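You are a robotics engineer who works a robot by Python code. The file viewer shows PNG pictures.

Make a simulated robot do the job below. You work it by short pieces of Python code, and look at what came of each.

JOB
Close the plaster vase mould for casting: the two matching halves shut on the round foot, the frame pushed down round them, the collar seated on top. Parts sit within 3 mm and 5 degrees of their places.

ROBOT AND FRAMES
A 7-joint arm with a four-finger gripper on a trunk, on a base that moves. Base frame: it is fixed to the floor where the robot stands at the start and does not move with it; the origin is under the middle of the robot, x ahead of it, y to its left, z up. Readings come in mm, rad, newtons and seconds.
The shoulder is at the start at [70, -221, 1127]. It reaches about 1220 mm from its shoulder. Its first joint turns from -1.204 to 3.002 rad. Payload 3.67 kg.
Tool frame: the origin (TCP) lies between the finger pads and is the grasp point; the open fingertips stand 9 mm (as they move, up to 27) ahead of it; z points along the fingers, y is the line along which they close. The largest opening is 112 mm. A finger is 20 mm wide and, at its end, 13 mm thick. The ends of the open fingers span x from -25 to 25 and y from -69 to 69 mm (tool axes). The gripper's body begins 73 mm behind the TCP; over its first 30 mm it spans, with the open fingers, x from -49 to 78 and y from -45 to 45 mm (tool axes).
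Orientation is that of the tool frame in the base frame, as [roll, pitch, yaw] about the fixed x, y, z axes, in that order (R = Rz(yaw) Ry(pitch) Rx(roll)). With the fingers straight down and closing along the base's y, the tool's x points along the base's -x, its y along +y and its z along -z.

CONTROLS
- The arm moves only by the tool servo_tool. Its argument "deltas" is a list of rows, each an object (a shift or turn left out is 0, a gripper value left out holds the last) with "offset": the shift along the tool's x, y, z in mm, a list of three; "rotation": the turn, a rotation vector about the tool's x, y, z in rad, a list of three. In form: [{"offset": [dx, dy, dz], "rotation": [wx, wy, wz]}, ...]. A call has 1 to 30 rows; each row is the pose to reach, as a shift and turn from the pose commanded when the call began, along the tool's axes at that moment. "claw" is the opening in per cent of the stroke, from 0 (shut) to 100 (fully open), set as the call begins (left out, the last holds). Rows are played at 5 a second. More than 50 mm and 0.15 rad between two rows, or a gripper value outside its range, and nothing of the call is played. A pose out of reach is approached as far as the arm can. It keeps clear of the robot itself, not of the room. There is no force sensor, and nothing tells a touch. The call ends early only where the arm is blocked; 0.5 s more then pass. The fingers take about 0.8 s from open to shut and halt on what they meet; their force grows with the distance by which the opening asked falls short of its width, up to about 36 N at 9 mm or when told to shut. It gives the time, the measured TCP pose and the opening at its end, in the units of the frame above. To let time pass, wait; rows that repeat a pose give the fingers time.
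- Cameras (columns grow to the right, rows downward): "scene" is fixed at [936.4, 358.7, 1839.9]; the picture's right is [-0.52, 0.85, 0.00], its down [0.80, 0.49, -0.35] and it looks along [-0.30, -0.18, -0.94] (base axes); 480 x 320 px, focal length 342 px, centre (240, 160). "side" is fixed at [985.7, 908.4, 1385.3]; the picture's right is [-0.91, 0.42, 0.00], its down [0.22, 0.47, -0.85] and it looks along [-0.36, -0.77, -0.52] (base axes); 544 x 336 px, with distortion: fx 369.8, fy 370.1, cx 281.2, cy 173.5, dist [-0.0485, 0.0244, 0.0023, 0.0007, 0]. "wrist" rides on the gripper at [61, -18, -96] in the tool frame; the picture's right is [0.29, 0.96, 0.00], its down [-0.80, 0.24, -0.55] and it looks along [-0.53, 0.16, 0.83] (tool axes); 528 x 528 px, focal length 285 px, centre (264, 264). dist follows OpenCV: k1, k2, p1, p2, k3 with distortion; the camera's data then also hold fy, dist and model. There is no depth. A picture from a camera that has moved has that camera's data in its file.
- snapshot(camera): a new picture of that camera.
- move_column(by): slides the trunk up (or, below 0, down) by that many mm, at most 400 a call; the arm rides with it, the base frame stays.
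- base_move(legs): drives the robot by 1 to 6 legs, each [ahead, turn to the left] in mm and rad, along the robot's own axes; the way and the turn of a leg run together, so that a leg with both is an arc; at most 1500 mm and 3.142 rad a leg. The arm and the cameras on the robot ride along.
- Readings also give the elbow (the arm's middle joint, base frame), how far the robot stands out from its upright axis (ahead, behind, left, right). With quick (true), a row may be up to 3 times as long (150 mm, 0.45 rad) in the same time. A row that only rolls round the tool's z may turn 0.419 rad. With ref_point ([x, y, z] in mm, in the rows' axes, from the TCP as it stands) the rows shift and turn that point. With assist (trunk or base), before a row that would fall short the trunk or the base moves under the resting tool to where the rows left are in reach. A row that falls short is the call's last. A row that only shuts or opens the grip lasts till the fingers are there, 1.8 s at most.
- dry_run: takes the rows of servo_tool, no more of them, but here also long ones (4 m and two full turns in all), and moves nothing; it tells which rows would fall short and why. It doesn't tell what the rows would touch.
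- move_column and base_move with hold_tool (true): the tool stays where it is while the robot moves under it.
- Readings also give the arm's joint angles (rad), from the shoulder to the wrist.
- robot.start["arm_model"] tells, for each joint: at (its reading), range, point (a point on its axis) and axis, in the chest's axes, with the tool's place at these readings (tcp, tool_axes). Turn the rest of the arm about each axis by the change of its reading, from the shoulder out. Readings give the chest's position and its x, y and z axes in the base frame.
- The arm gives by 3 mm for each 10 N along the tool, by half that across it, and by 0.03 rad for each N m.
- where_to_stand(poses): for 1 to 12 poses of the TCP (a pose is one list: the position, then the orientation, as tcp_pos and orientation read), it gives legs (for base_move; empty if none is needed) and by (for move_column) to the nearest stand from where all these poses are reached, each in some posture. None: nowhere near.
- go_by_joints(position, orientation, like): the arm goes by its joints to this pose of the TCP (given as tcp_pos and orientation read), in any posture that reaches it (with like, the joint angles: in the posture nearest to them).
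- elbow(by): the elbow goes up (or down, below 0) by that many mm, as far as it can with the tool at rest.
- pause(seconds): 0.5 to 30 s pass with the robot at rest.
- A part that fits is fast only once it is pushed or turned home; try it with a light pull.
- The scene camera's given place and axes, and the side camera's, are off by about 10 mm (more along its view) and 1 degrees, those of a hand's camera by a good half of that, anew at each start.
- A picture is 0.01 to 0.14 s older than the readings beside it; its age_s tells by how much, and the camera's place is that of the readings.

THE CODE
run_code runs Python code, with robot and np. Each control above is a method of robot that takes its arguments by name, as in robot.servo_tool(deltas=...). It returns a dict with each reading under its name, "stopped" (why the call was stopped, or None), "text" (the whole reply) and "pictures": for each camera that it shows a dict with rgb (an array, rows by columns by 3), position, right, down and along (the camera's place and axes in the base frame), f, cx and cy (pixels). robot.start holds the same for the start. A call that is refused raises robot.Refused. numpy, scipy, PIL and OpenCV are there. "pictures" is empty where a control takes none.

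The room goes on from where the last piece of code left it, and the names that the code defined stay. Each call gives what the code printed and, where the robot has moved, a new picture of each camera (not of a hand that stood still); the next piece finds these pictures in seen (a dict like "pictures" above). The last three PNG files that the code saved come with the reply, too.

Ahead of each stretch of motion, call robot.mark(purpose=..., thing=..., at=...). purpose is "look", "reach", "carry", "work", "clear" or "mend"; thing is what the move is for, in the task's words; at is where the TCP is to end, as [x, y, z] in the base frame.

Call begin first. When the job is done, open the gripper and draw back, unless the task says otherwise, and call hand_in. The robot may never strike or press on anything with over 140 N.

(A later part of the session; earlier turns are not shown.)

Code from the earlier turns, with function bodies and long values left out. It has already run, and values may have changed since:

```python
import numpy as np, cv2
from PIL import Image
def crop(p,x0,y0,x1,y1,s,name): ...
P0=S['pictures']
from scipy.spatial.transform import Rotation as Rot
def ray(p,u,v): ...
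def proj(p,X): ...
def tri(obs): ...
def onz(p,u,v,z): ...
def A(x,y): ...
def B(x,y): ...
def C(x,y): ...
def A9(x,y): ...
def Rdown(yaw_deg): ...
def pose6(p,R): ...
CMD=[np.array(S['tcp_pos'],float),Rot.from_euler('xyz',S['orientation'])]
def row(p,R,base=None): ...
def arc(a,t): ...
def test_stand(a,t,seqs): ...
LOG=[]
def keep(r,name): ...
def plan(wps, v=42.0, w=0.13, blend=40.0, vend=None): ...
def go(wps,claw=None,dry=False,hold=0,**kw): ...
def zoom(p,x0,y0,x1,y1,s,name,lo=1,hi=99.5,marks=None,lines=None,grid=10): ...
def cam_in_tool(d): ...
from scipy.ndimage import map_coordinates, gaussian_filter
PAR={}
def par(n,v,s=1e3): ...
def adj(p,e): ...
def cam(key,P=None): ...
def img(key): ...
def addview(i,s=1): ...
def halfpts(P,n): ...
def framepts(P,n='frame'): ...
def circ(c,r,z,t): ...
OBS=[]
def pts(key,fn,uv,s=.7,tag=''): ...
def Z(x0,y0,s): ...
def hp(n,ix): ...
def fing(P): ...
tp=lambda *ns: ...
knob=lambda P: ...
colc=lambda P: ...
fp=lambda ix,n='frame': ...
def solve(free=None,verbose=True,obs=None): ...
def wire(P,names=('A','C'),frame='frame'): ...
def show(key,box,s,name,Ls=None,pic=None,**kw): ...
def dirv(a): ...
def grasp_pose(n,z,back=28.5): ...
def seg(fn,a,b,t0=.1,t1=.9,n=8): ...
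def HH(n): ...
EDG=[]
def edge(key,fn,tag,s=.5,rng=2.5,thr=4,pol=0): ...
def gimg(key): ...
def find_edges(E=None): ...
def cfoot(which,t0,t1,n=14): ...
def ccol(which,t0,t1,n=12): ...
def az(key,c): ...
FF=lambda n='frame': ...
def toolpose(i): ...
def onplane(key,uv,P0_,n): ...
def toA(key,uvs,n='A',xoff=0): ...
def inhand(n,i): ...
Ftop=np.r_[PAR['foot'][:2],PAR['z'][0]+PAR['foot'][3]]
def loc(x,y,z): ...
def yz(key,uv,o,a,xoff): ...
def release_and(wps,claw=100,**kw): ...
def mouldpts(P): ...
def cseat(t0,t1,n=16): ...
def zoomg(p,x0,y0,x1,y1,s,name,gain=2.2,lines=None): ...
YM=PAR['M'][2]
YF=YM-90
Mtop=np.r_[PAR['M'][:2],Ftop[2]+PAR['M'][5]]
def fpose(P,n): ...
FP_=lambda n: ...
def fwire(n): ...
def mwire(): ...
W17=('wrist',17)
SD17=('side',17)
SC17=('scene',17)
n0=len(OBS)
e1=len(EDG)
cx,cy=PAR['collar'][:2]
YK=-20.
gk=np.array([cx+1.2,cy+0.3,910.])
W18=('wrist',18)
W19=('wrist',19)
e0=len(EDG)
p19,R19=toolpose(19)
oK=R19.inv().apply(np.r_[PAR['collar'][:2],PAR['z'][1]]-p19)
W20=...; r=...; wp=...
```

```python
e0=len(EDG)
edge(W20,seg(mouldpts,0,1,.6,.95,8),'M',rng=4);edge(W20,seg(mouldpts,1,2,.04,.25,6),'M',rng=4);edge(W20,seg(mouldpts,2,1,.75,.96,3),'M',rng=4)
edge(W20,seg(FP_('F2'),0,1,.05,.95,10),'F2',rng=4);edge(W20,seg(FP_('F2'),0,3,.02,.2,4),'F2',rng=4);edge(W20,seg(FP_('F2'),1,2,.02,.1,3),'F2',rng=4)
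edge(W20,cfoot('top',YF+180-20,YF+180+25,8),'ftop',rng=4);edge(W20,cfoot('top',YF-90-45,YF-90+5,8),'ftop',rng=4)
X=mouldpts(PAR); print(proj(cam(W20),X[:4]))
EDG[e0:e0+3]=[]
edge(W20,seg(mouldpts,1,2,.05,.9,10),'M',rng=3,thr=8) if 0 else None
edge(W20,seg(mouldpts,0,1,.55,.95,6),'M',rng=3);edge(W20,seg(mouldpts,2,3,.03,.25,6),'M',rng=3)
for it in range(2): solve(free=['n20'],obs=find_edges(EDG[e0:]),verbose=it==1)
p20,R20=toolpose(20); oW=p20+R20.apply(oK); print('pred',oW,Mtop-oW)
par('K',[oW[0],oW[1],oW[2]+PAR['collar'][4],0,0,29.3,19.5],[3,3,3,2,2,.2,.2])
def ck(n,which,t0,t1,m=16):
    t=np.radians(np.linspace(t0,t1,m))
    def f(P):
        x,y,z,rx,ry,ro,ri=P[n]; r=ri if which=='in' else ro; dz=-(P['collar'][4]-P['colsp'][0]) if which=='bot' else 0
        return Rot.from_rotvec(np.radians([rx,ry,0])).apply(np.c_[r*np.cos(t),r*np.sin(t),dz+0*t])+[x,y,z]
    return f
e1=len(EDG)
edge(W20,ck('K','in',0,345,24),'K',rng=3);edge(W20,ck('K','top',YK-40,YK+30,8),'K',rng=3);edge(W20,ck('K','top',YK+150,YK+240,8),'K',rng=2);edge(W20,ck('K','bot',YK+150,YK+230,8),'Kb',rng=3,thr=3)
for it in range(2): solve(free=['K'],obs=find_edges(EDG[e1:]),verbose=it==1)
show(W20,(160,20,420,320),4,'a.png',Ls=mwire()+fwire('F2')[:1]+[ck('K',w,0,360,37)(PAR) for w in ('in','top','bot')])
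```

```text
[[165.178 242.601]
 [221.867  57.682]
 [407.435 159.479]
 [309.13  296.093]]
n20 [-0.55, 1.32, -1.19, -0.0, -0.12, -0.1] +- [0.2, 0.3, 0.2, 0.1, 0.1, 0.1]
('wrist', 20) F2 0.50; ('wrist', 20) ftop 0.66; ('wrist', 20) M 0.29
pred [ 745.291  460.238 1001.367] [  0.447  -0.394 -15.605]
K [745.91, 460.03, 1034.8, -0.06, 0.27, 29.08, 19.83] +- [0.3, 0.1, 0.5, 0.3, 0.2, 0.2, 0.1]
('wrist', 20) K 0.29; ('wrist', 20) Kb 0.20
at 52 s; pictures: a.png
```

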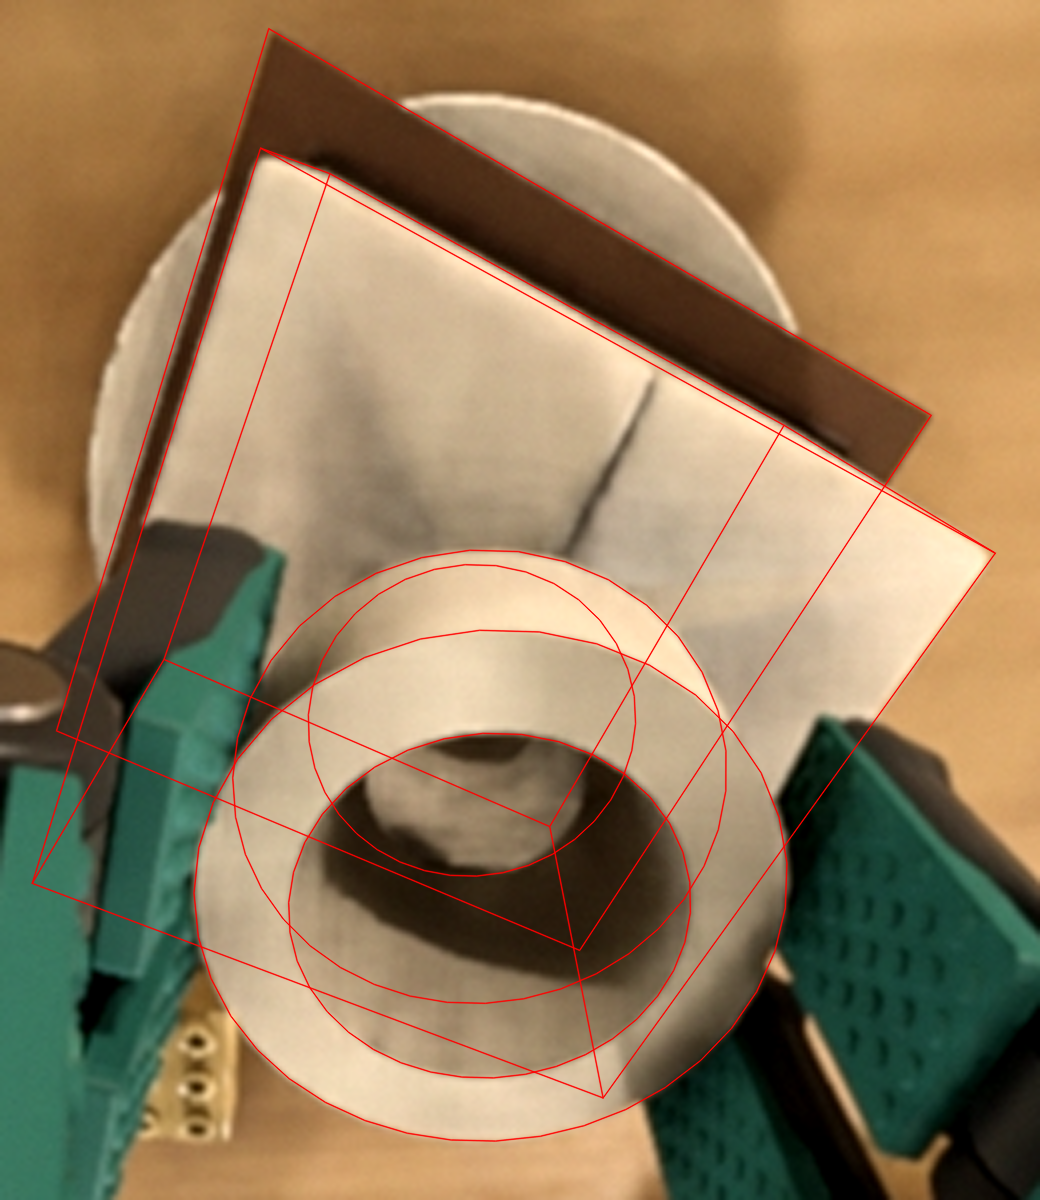

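```python
t0=CMD[0]+[0.1,-0.3,0]
r=go([(t0-[0,0,24],CMD[1])],v=7)
d=keep(r,'seatK'); addview(21); W21=('wrist',21)
e0=len(EDG)
edge(W21,seg(FP_('F2'),0,1,.05,.95,10),'F2',rng=4);edge(W21,seg(FP_('F2'),0,3,.02,.12,4),'F2',rng=4);edge(W21,seg(FP_('F2'),1,2,.02,.1,3),'F2',rng=4)
edge(W21,cfoot('top',YF+180-20,YF+180+25,8),'ftop',rng=4);edge(W21,cfoot('top',YF-90-45,YF-90-15,6),'ftop',rng=4)
edge(W21,seg(mouldpts,0,1,.55,.95,6),'M',rng=4);edge(W21,seg(mouldpts,2,3,.03,.25,6),'M',rng=4)
for it in range(2): solve(free=['n21'],obs=find_edges(EDG[e0:]),verbose=it==1)
p21,R21=toolpose(21); oW=p21+R21.apply(oK); print('pred',oW,Mtop-oW)
par('K2',[oW[0],oW[1],oW[2]+PAR['collar'][4],0,0,29.1,19.8],[3,3,3,2,2,.1,.1])
e1=len(EDG)
edge(W21,ck('K2','in',0,345,24),'K',rng=3);edge(W21,ck('K2','top',YK-40,YK+30,8),'K',rng=3);edge(W21,ck('K2','top',YK+150,YK+240,8),'K',rng=2);edge(W21,ck('K2','bot',YK+150,YK+230,8),'Kb',rng=3,thr=3)
for it in range(2): solve(free=['K2'],obs=find_edges(EDG[e1:]),verbose=it==1)
show(W21,(160,20,460,320),3,'a.png',Ls=mwire()[:4]+fwire('F2')[:1]+[ck('K2',w,0,360,37)(PAR) for w in ('in','top','bot')])
zoom(LOG[21]['pics']['side'],245,165,355,305,7,'b.png')
```

```text
t 52.9 tcp [745.6, 458.6, 1022.8] err [-0.773 -0.754  3.06 ] rot err deg [0.07, -0.09, 0.03] w 55.4 j [1.871, 0.126, 1.398, 1.436, 1.883, 1.482, -1.173] elbow [731.5, -20.6, 1277.7]
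n21 [0.09, 0.48, -0.0, 0.05, -0.12, -0.06] +- [0.2, 0.2, 0.2, 0.1, 0.1, 0.1]
('wrist', 21) F2 0.32; ('wrist', 21) ftop 0.82; ('wrist', 21) M 0.69
pred [745.276 459.142 980.2  ] [0.462 0.703 5.561]
K2 [745.88, 458.98, 1013.71, -0.03, 0.17, 29.1, 19.82] +- [0.2, 0.1, 0.3, 0.3, 0.2, 0.1, 0.1]
('wrist', 21) K 0.43; ('wrist', 21) Kb 0.28
at 53 s; pictures: scene, wrist, side, a.png, b.png
```

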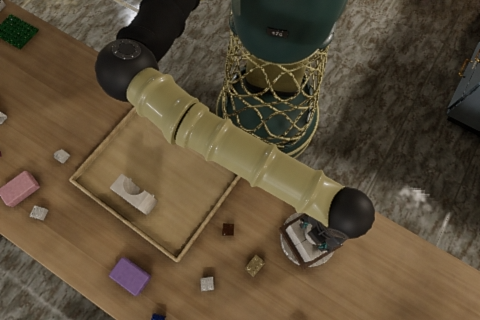

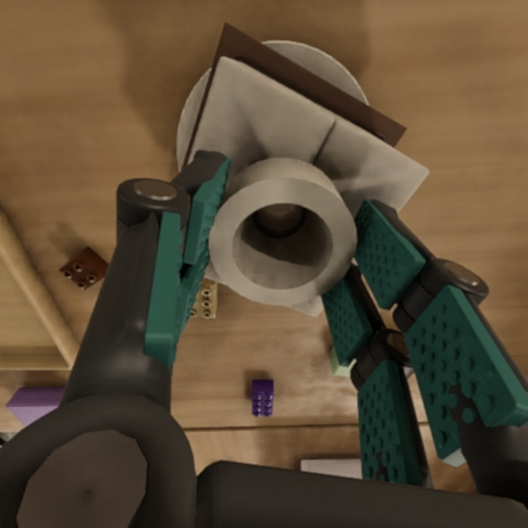

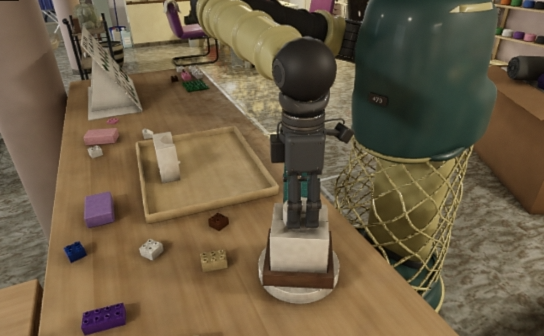

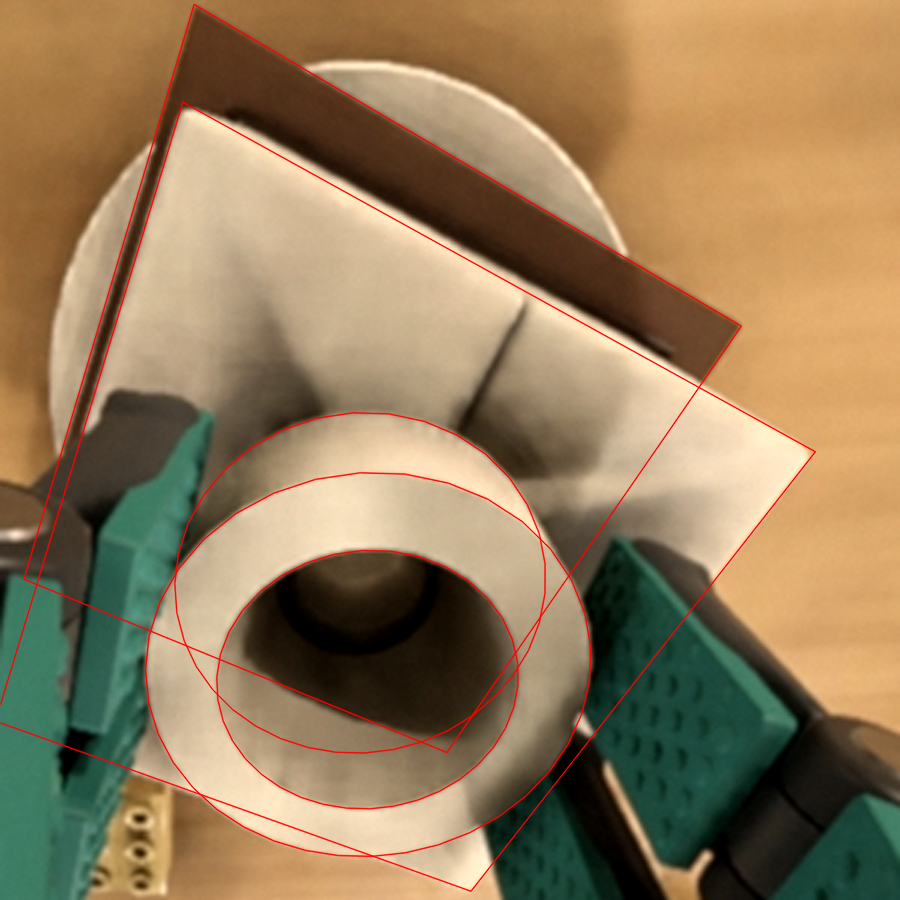

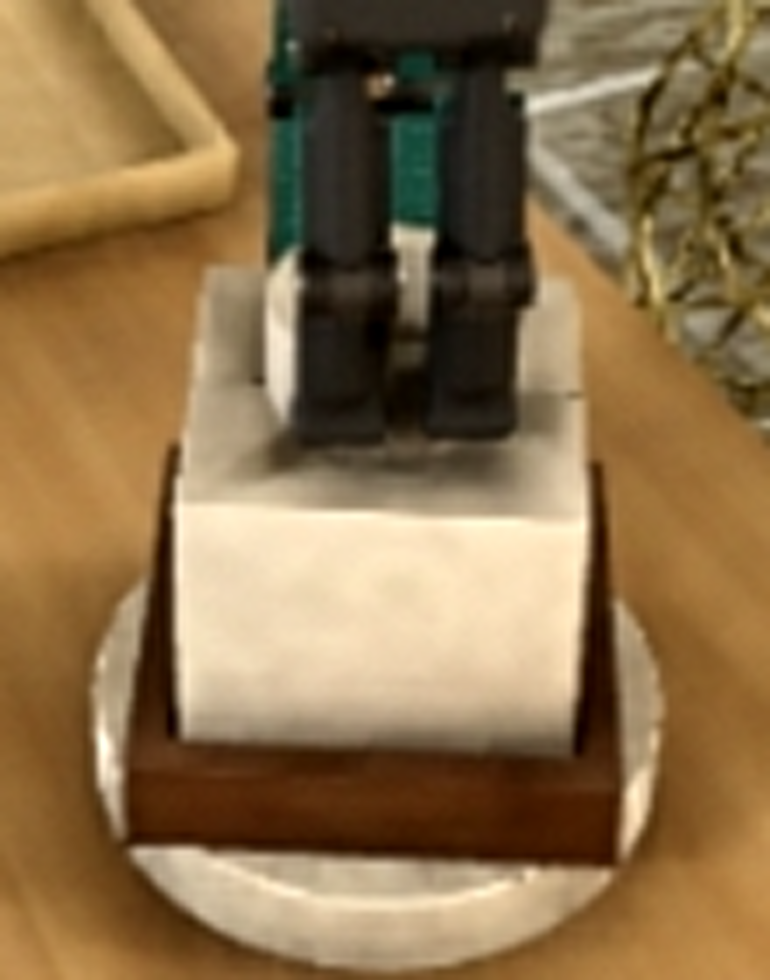

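```python
end=np.array([640.,480.,1115.])
robot.mark(purpose='clear',thing='collar',at=[float(x) for x in end])
r=release_and([(CMD[0]+[0,0,70],CMD[1]),(end,CMD[1])],claw=100,blend=25); d=keep(r,'done'); addview(22); W22=('wrist',22)
zoom(img(W22),150,130,400,400,4,'a.png',hi=100)
zoom(LOG[22]['pics']['side'],245,175,355,305,8,'b.png',hi=100)
zoom(LOG[22]['pics']['scene'],270,195,355,275,11,'c.png',hi=100)
```

```text
clock: 55.1
tcp_pos: [638.8, 478.8, 1115.2]
orientation: [3.141, 0.003, 2.793]
grip_width: 112.0
joint angles: [1.99, 0.065, 1.484, 1.515, 1.99, 1.541, -1.019]
elbow: [703.6, 4.4, 1337.5]
joints allow a turn about the tool's z of: [4.538, -1.92]
trunk travel left (down, up): [-575.0, 265.0]
robot x, y, heading: [110.4, 21.5, 0.351]
stands out: [718.0, 280.0, 325.0, 301.0]
chest position: [114.0, 19.8, 1127.0]
chest axes: [[0.9396, 0.3422, -0.0002], [-0.3422, 0.9396, 0.0001], [0.0002, 0.0, 1.0]]
at 55 s; pictures: scene, wrist, side, a.png, b.png, c.png
```

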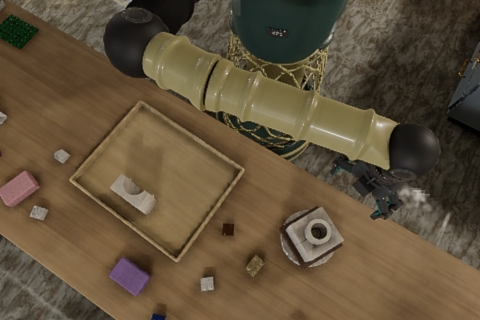

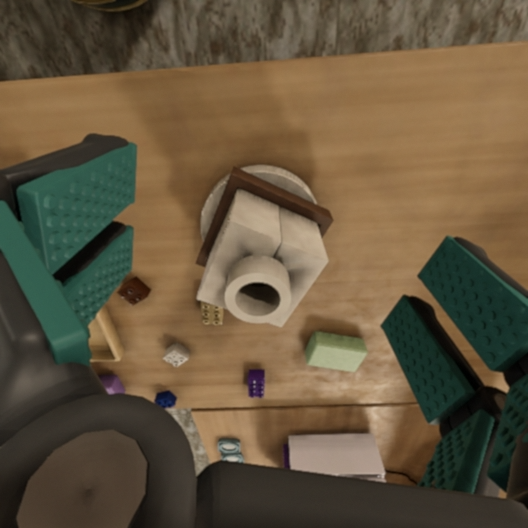

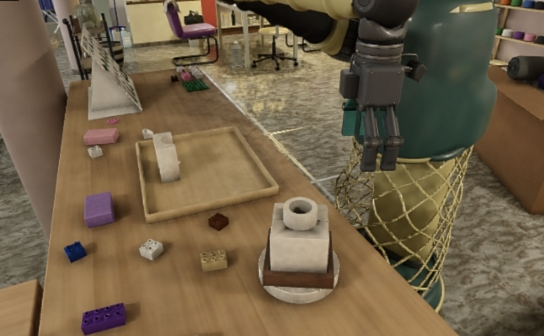

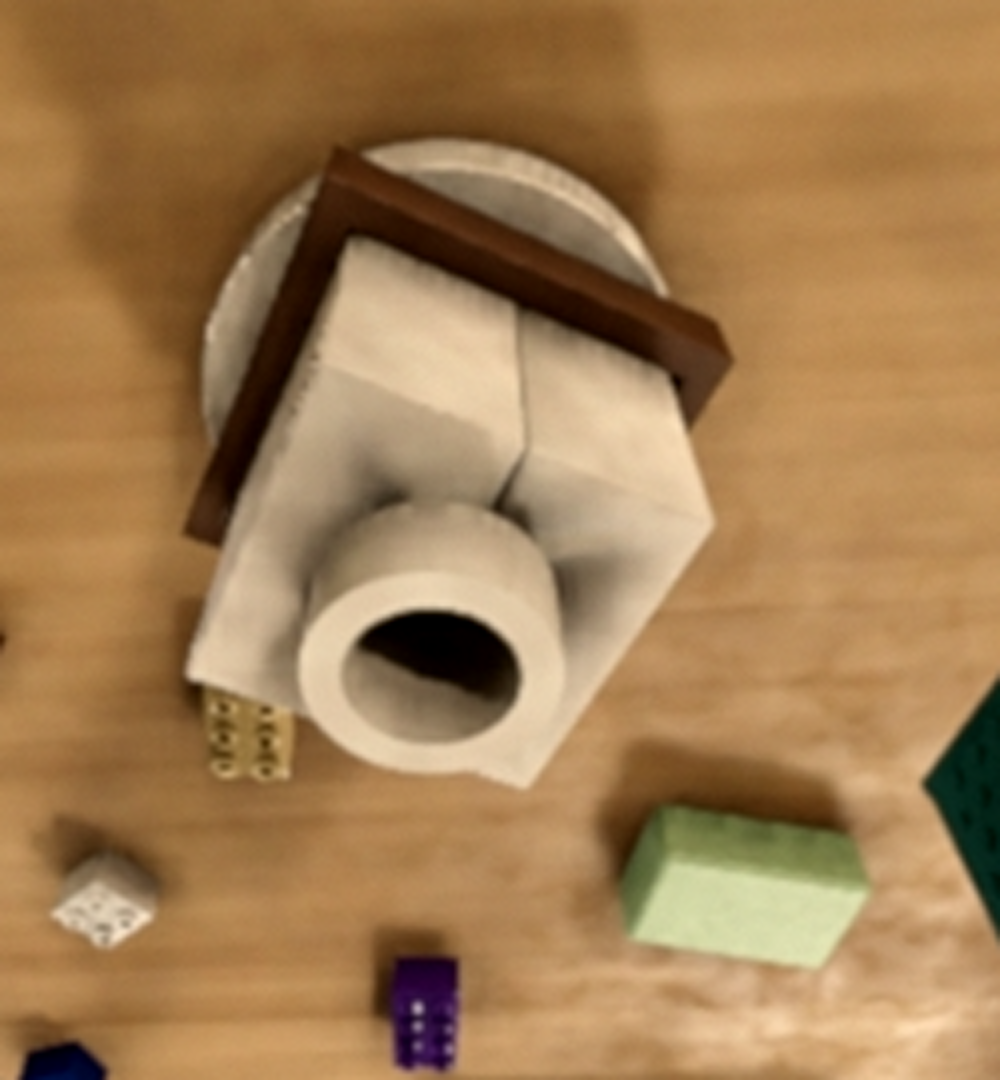

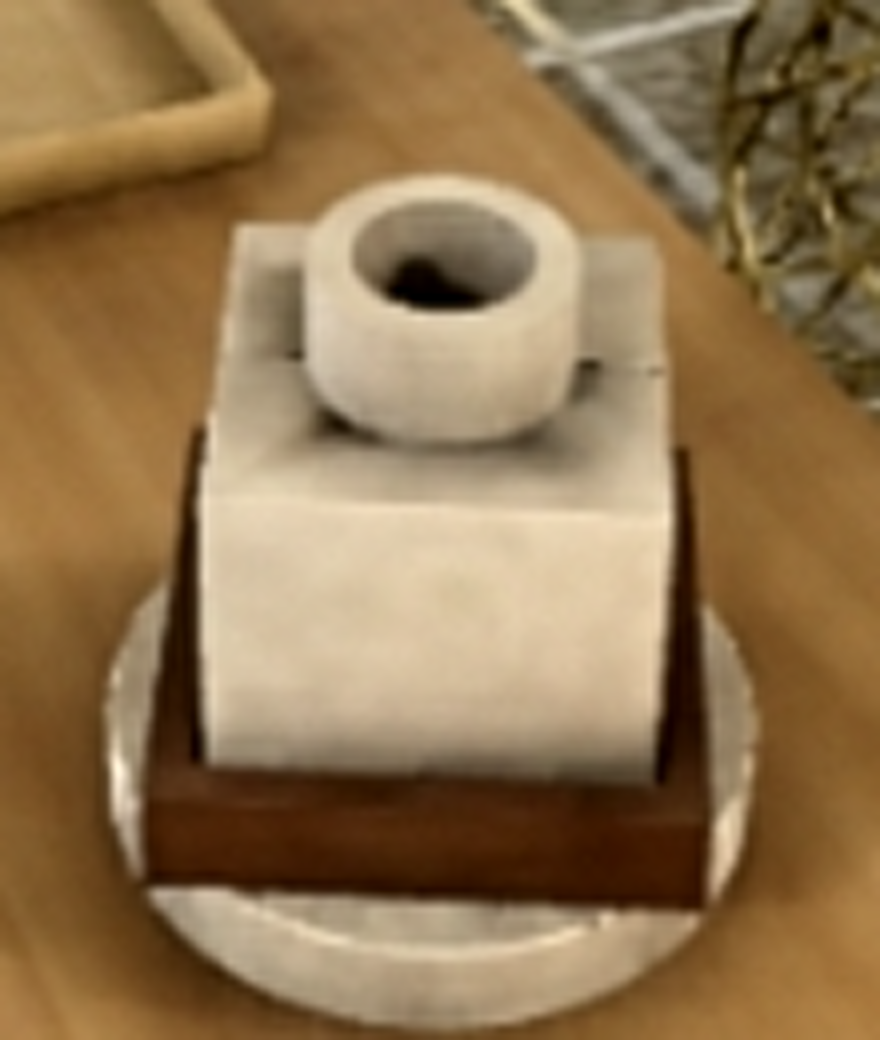

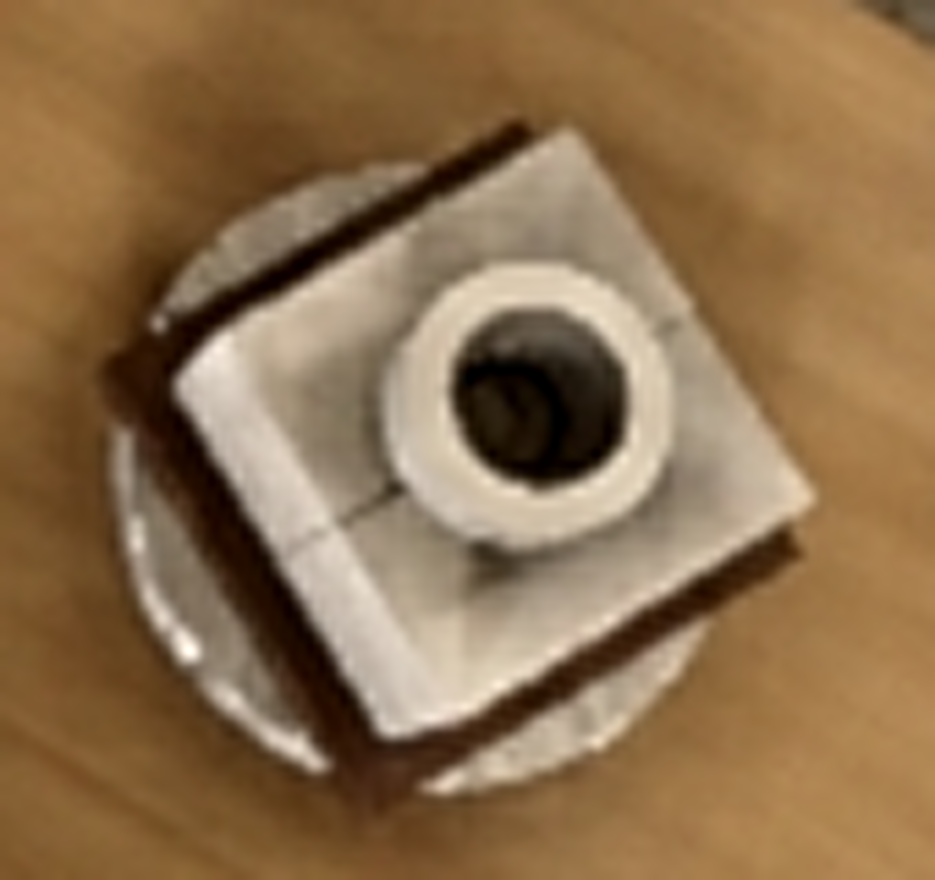

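```python
SD22=('side',22);SC22=('scene',22)
e0=len(EDG)
edge(W22,cfoot('top',YF+180-60,YF+180-110,8),'ftop',rng=3);edge(W22,cfoot('bot',YF+180-25,YF+180+25,8),'fbot',rng=3)
edge(W22,seg(mouldpts,2,3,.05,.9,8),'M',rng=3);edge(W22,seg(mouldpts,0,3,.04,.2,4),'M',rng=3);edge(W22,seg(mouldpts,0,1,.05,.3,4),'M',rng=3);edge(W22,seg(mouldpts,2,6,.05,.4,5),'M',rng=3)
for it in range(2): solve(free=['n22'],obs=find_edges(EDG[e0:]),verbose=it==1)
par('K3',PAR['K2'].copy(),[3,3,3,3,3,.15,.15]); par('F3',PAR['F2'].copy(),[2,2,2,5,3,3])
e1=len(EDG)
for k in (W22,SD22,SC22): edge(k,ck('K3','in',0,345,20),'K',rng=2)
a=az(W22,Mtop);edge(W22,ck('K3','bot',a-50,a+50,8),'Kb',rng=2,thr=3);edge(W22,ck('K3','top',a+170,a+215,5),'K',rng=2)
a=az(SD22,Mtop);edge(SD22,ck('K3','bot',a-50,a+50,8),'Kb',rng=2,thr=3);edge(SD22,ck('K3','top',a+140,a+220,6),'K',rng=2)
edge(SD22,seg(FP_('F3'),9,10,.1,.9,10),'F',rng=2);edge(SD22,seg(FP_('F3'),0,1,.1,.9),'F',rng=2);edge(SD22,seg(FP_('F3'),2,3,.1,.9),'F',rng=2)
edge(W22,seg(FP_('F3'),8,9,.1,.9,10),'F',rng=2);edge(W22,seg(FP_('F3'),0,3,.15,.9,10),'F',rng=2)
edge(SC22,seg(FP_('F3'),3,2,.1,.9,8),'F',rng=1.5)
for it in range(2): solve(free=['K3','F3'],obs=find_edges(EDG[e1:]),verbose=it==1)
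print('foot top',Ftop,'mould top',Mtop,'collar body bottom',PAR['K3'][2]-(PAR['collar'][4]-PAR['colsp'][0]))
Ls=mwire()[:4]+fwire('F3')[:3]+[ck('K3',w,0,360,37)(PAR) for w in ('in','top','bot')]
show(W22,(180,150,350,340),6,'a.png',Ls=Ls,hi=100);show(SD22,(245,185,355,305),8,'b.png',Ls=Ls,hi=100)
Image.fromarray(cv2.resize(np.vstack([P0['scene']['rgb'],LOG[22]['pics']['scene']['rgb']]),None,fx=2,fy=2)).save('c.png')
```

```text
n22 [1.12, 0.35, 0.67, -0.04, 0.06, -0.07] +- [0.3, 0.4, 0.4, 0.1, 0.1, 0.1]
('wrist', 22) ftop 1.02; ('wrist', 22) fbot 0.29; ('wrist', 22) M 0.57
K3 [745.47, 459.31, 1013.82, 0.24, 0.71, 28.97, 19.47] +- [0.1, 0.1, 0.2, 0.6, 0.5, 0.1, 0.1]
F3 [746.25, 460.88, -28.34, 887.19, 0.4, 0.77] +- [0.5, 0.5, 0.3, 0.7, 1.1, 0.8]
('wrist', 22) K 0.17; ('side', 22) K 0.28; ('scene', 22) K 0.27; ('wrist', 22) Kb 0.32; ('side', 22) Kb 0.40; ('side', 22) F 0.21; ('wrist', 22) F 0.14; ('scene', 22) F 0.94
foot top [745.968 459.583 885.451] mould top [745.738 459.844 985.762] collar body bottom 986.928344608595
at 55 s; pictures: a.png, b.png, c.png
```

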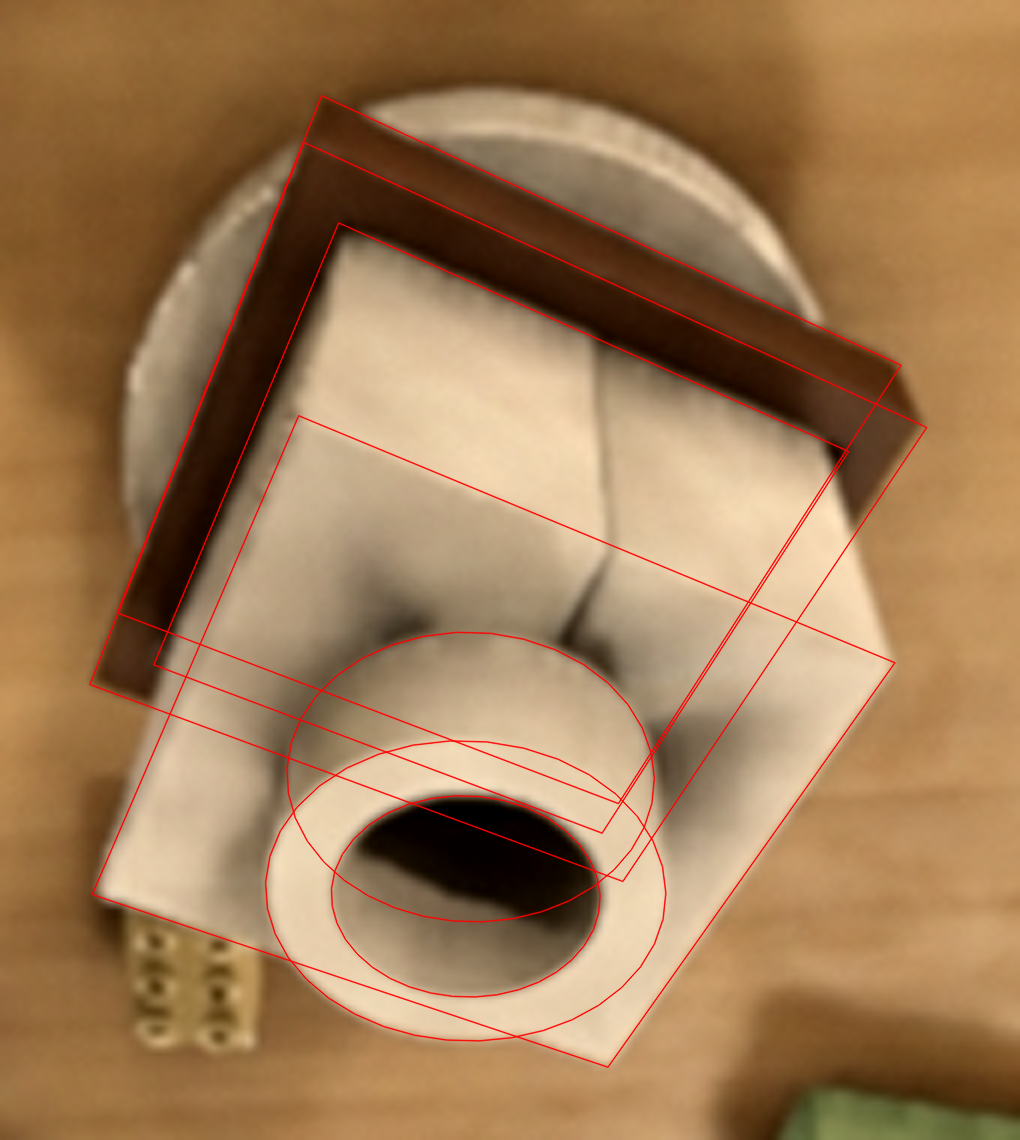

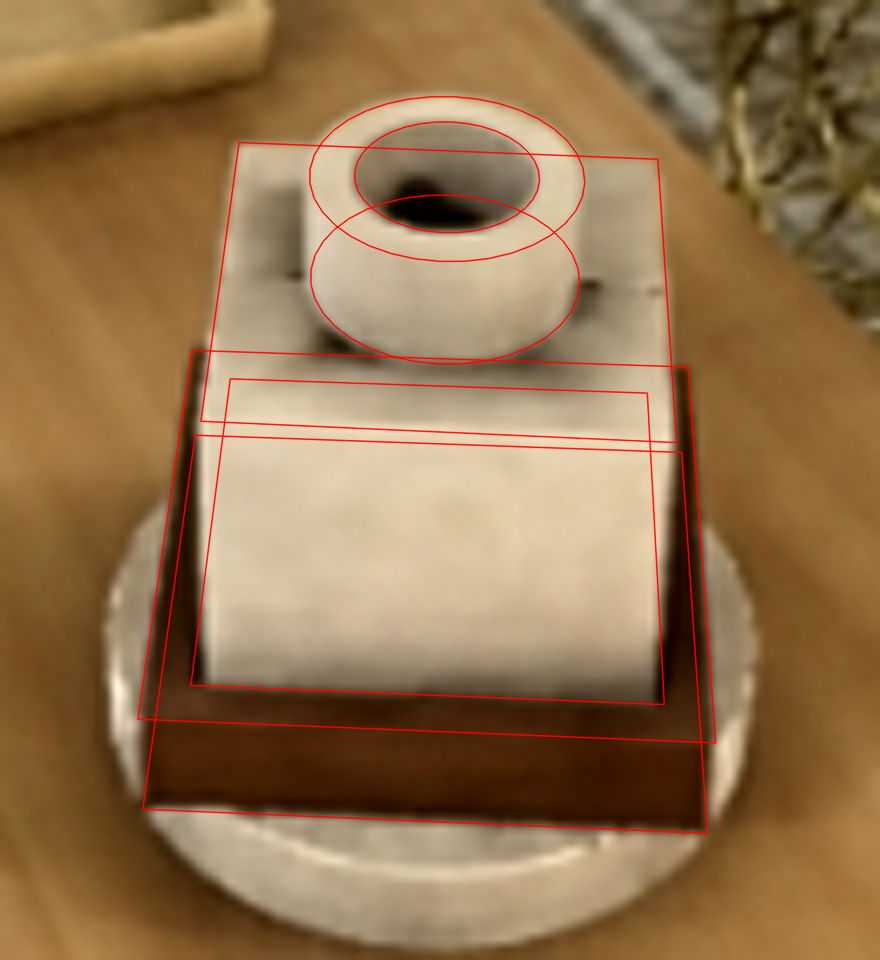

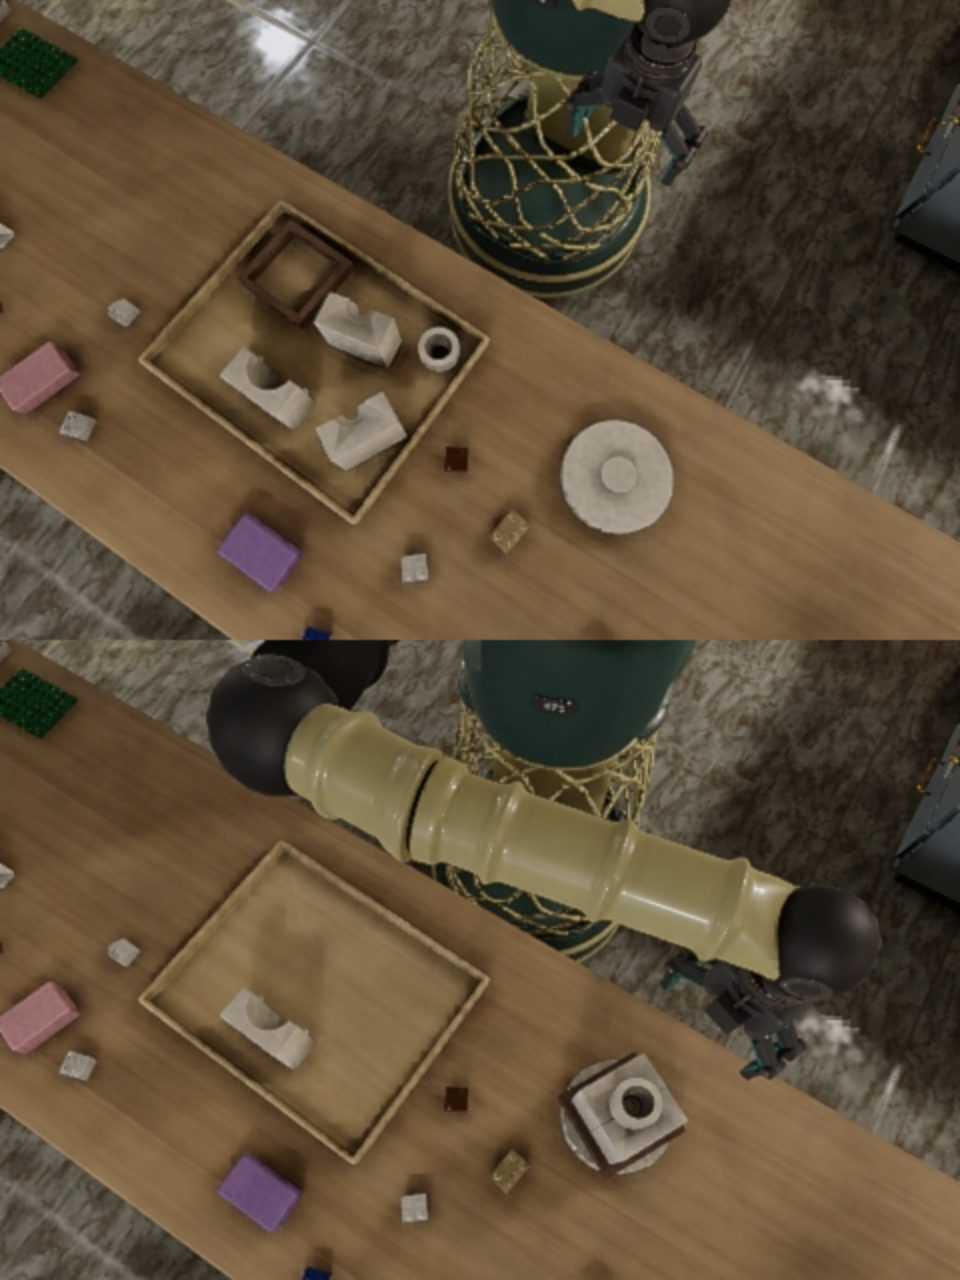

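```python
par('F4',[Mtop[0],Mtop[1],YF,Ftop[2]+1,0,0],[.4,.4,1,8,.3,.3])
F4=FP_('F4'); e0=len(EDG)
edge(SD22,seg(F4,9,10,.15,.85,14),'Fb',rng=2)
edge(W22,seg(F4,8,9,.1,.9,14),'Fb',rng=2);edge(W22,seg(F4,8,11,.15,.9,10),'Fb2',rng=2)
for k in (W17,W20,W21): edge(k,seg(F4,0,1,.15,.95,10),'Ft',rng=3)
edge(W17,seg(F4,1,2,.03,.6,8),'Ft',rng=3);edge(W17,seg(F4,0,3,.02,.1,3),'Ft',rng=3)
for k in (W20,W21): edge(k,seg(F4,0,3,.02,.12,4),'Ft',rng=3);edge(k,seg(F4,1,2,.02,.1,3),'Ft',rng=3)
for it in range(2): solve(free=['F4'],obs=find_edges(EDG[e0:]),verbose=it==1)
# local check: frame's lower edge against the foot's rim along one line, in two views
from scipy.signal import find_peaks
for k,a in ((SD22,YM),(W22,YM+90)):
    c=cam(k); rr=np.arange(45,90,.1); G=img(k)['rgb'].astype(float).mean(2); pr=0
    for s in np.arange(-6,6.1,2):
        uv=proj(c,np.r_[Ftop]+rr[:,None]*dirv(a)+s*dirv(a+90)); pr=pr+map_coordinates(G,[uv[:,1],uv[:,0]],order=3)/7
    g=np.gradient(gaussian_filter(pr,3)); pk,_=find_peaks(abs(g),height=.25)
    v=c['position']-Ftop; print(k,[(round(rr[i],1),round(g[i],2)) for i in pk],'mm of radius per mm of height',round(-(v@dirv(a)-61)/v[2],2))
zoom(img(SD22),258,272,345,305,13,'a.png',hi=100)
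```

```text
F4 [746.25, 459.93, -28.43, 886.11, 0.42, -0.01] +- [0.1, 0.1, 0.1, 0.2, 0.2, 0.2]
('side', 22) Fb 0.21; ('wrist', 22) Fb 0.17; ('wrist', 22) Fb2 0.90; ('wrist', 17) Ft 0.43; ('wrist', 20) Ft 0.28; ('wrist', 21) Ft 0.13
('side', 22) [(np.float64(55.6), np.float64(-0.33)), (np.float64(60.4), np.float64(2.89)), (np.float64(64.0), np.float64(-0.26)), (np.float64(72.2), np.float64(1.0)), (np.float64(76.3), np.float64(-1.1)), (np.float64(85.1), np.float64(-0.26)), (np.float64(88.2), np.float64(-0.38))] mm of radius per mm of height -0.88
('wrist', 22) [(np.float64(51.2), np.float64(0.89)), (np.float64(54.1), np.float64(-0.3)), (np.float64(60.5), np.float64(2.01)), (np.float64(65.3), np.float64(0.29)), (np.float64(67.2), np.float64(0.28)), (np.float64(69.4), np.float64(0.27)), (np.float64(73.2), np.float64(2.29)), (np.float64(75.5), np.float64(-0.91)), (np.float64(80.4), np.float64(-3.46)), (np.float64(83.3), np.float64(0.53))] mm of radius per mm of height -0.29
at 55 s; pictures: a.png
```

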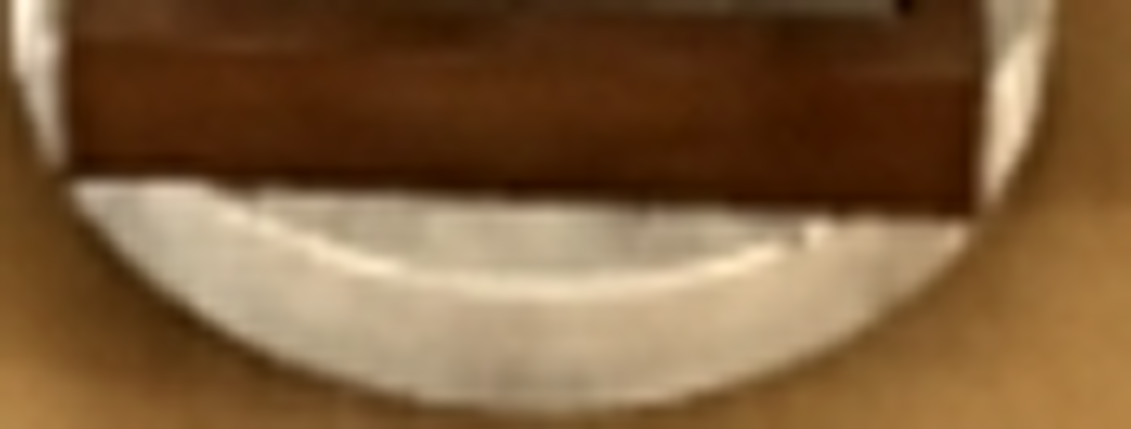

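Request:
hand_in()

```text
Handed in.
```

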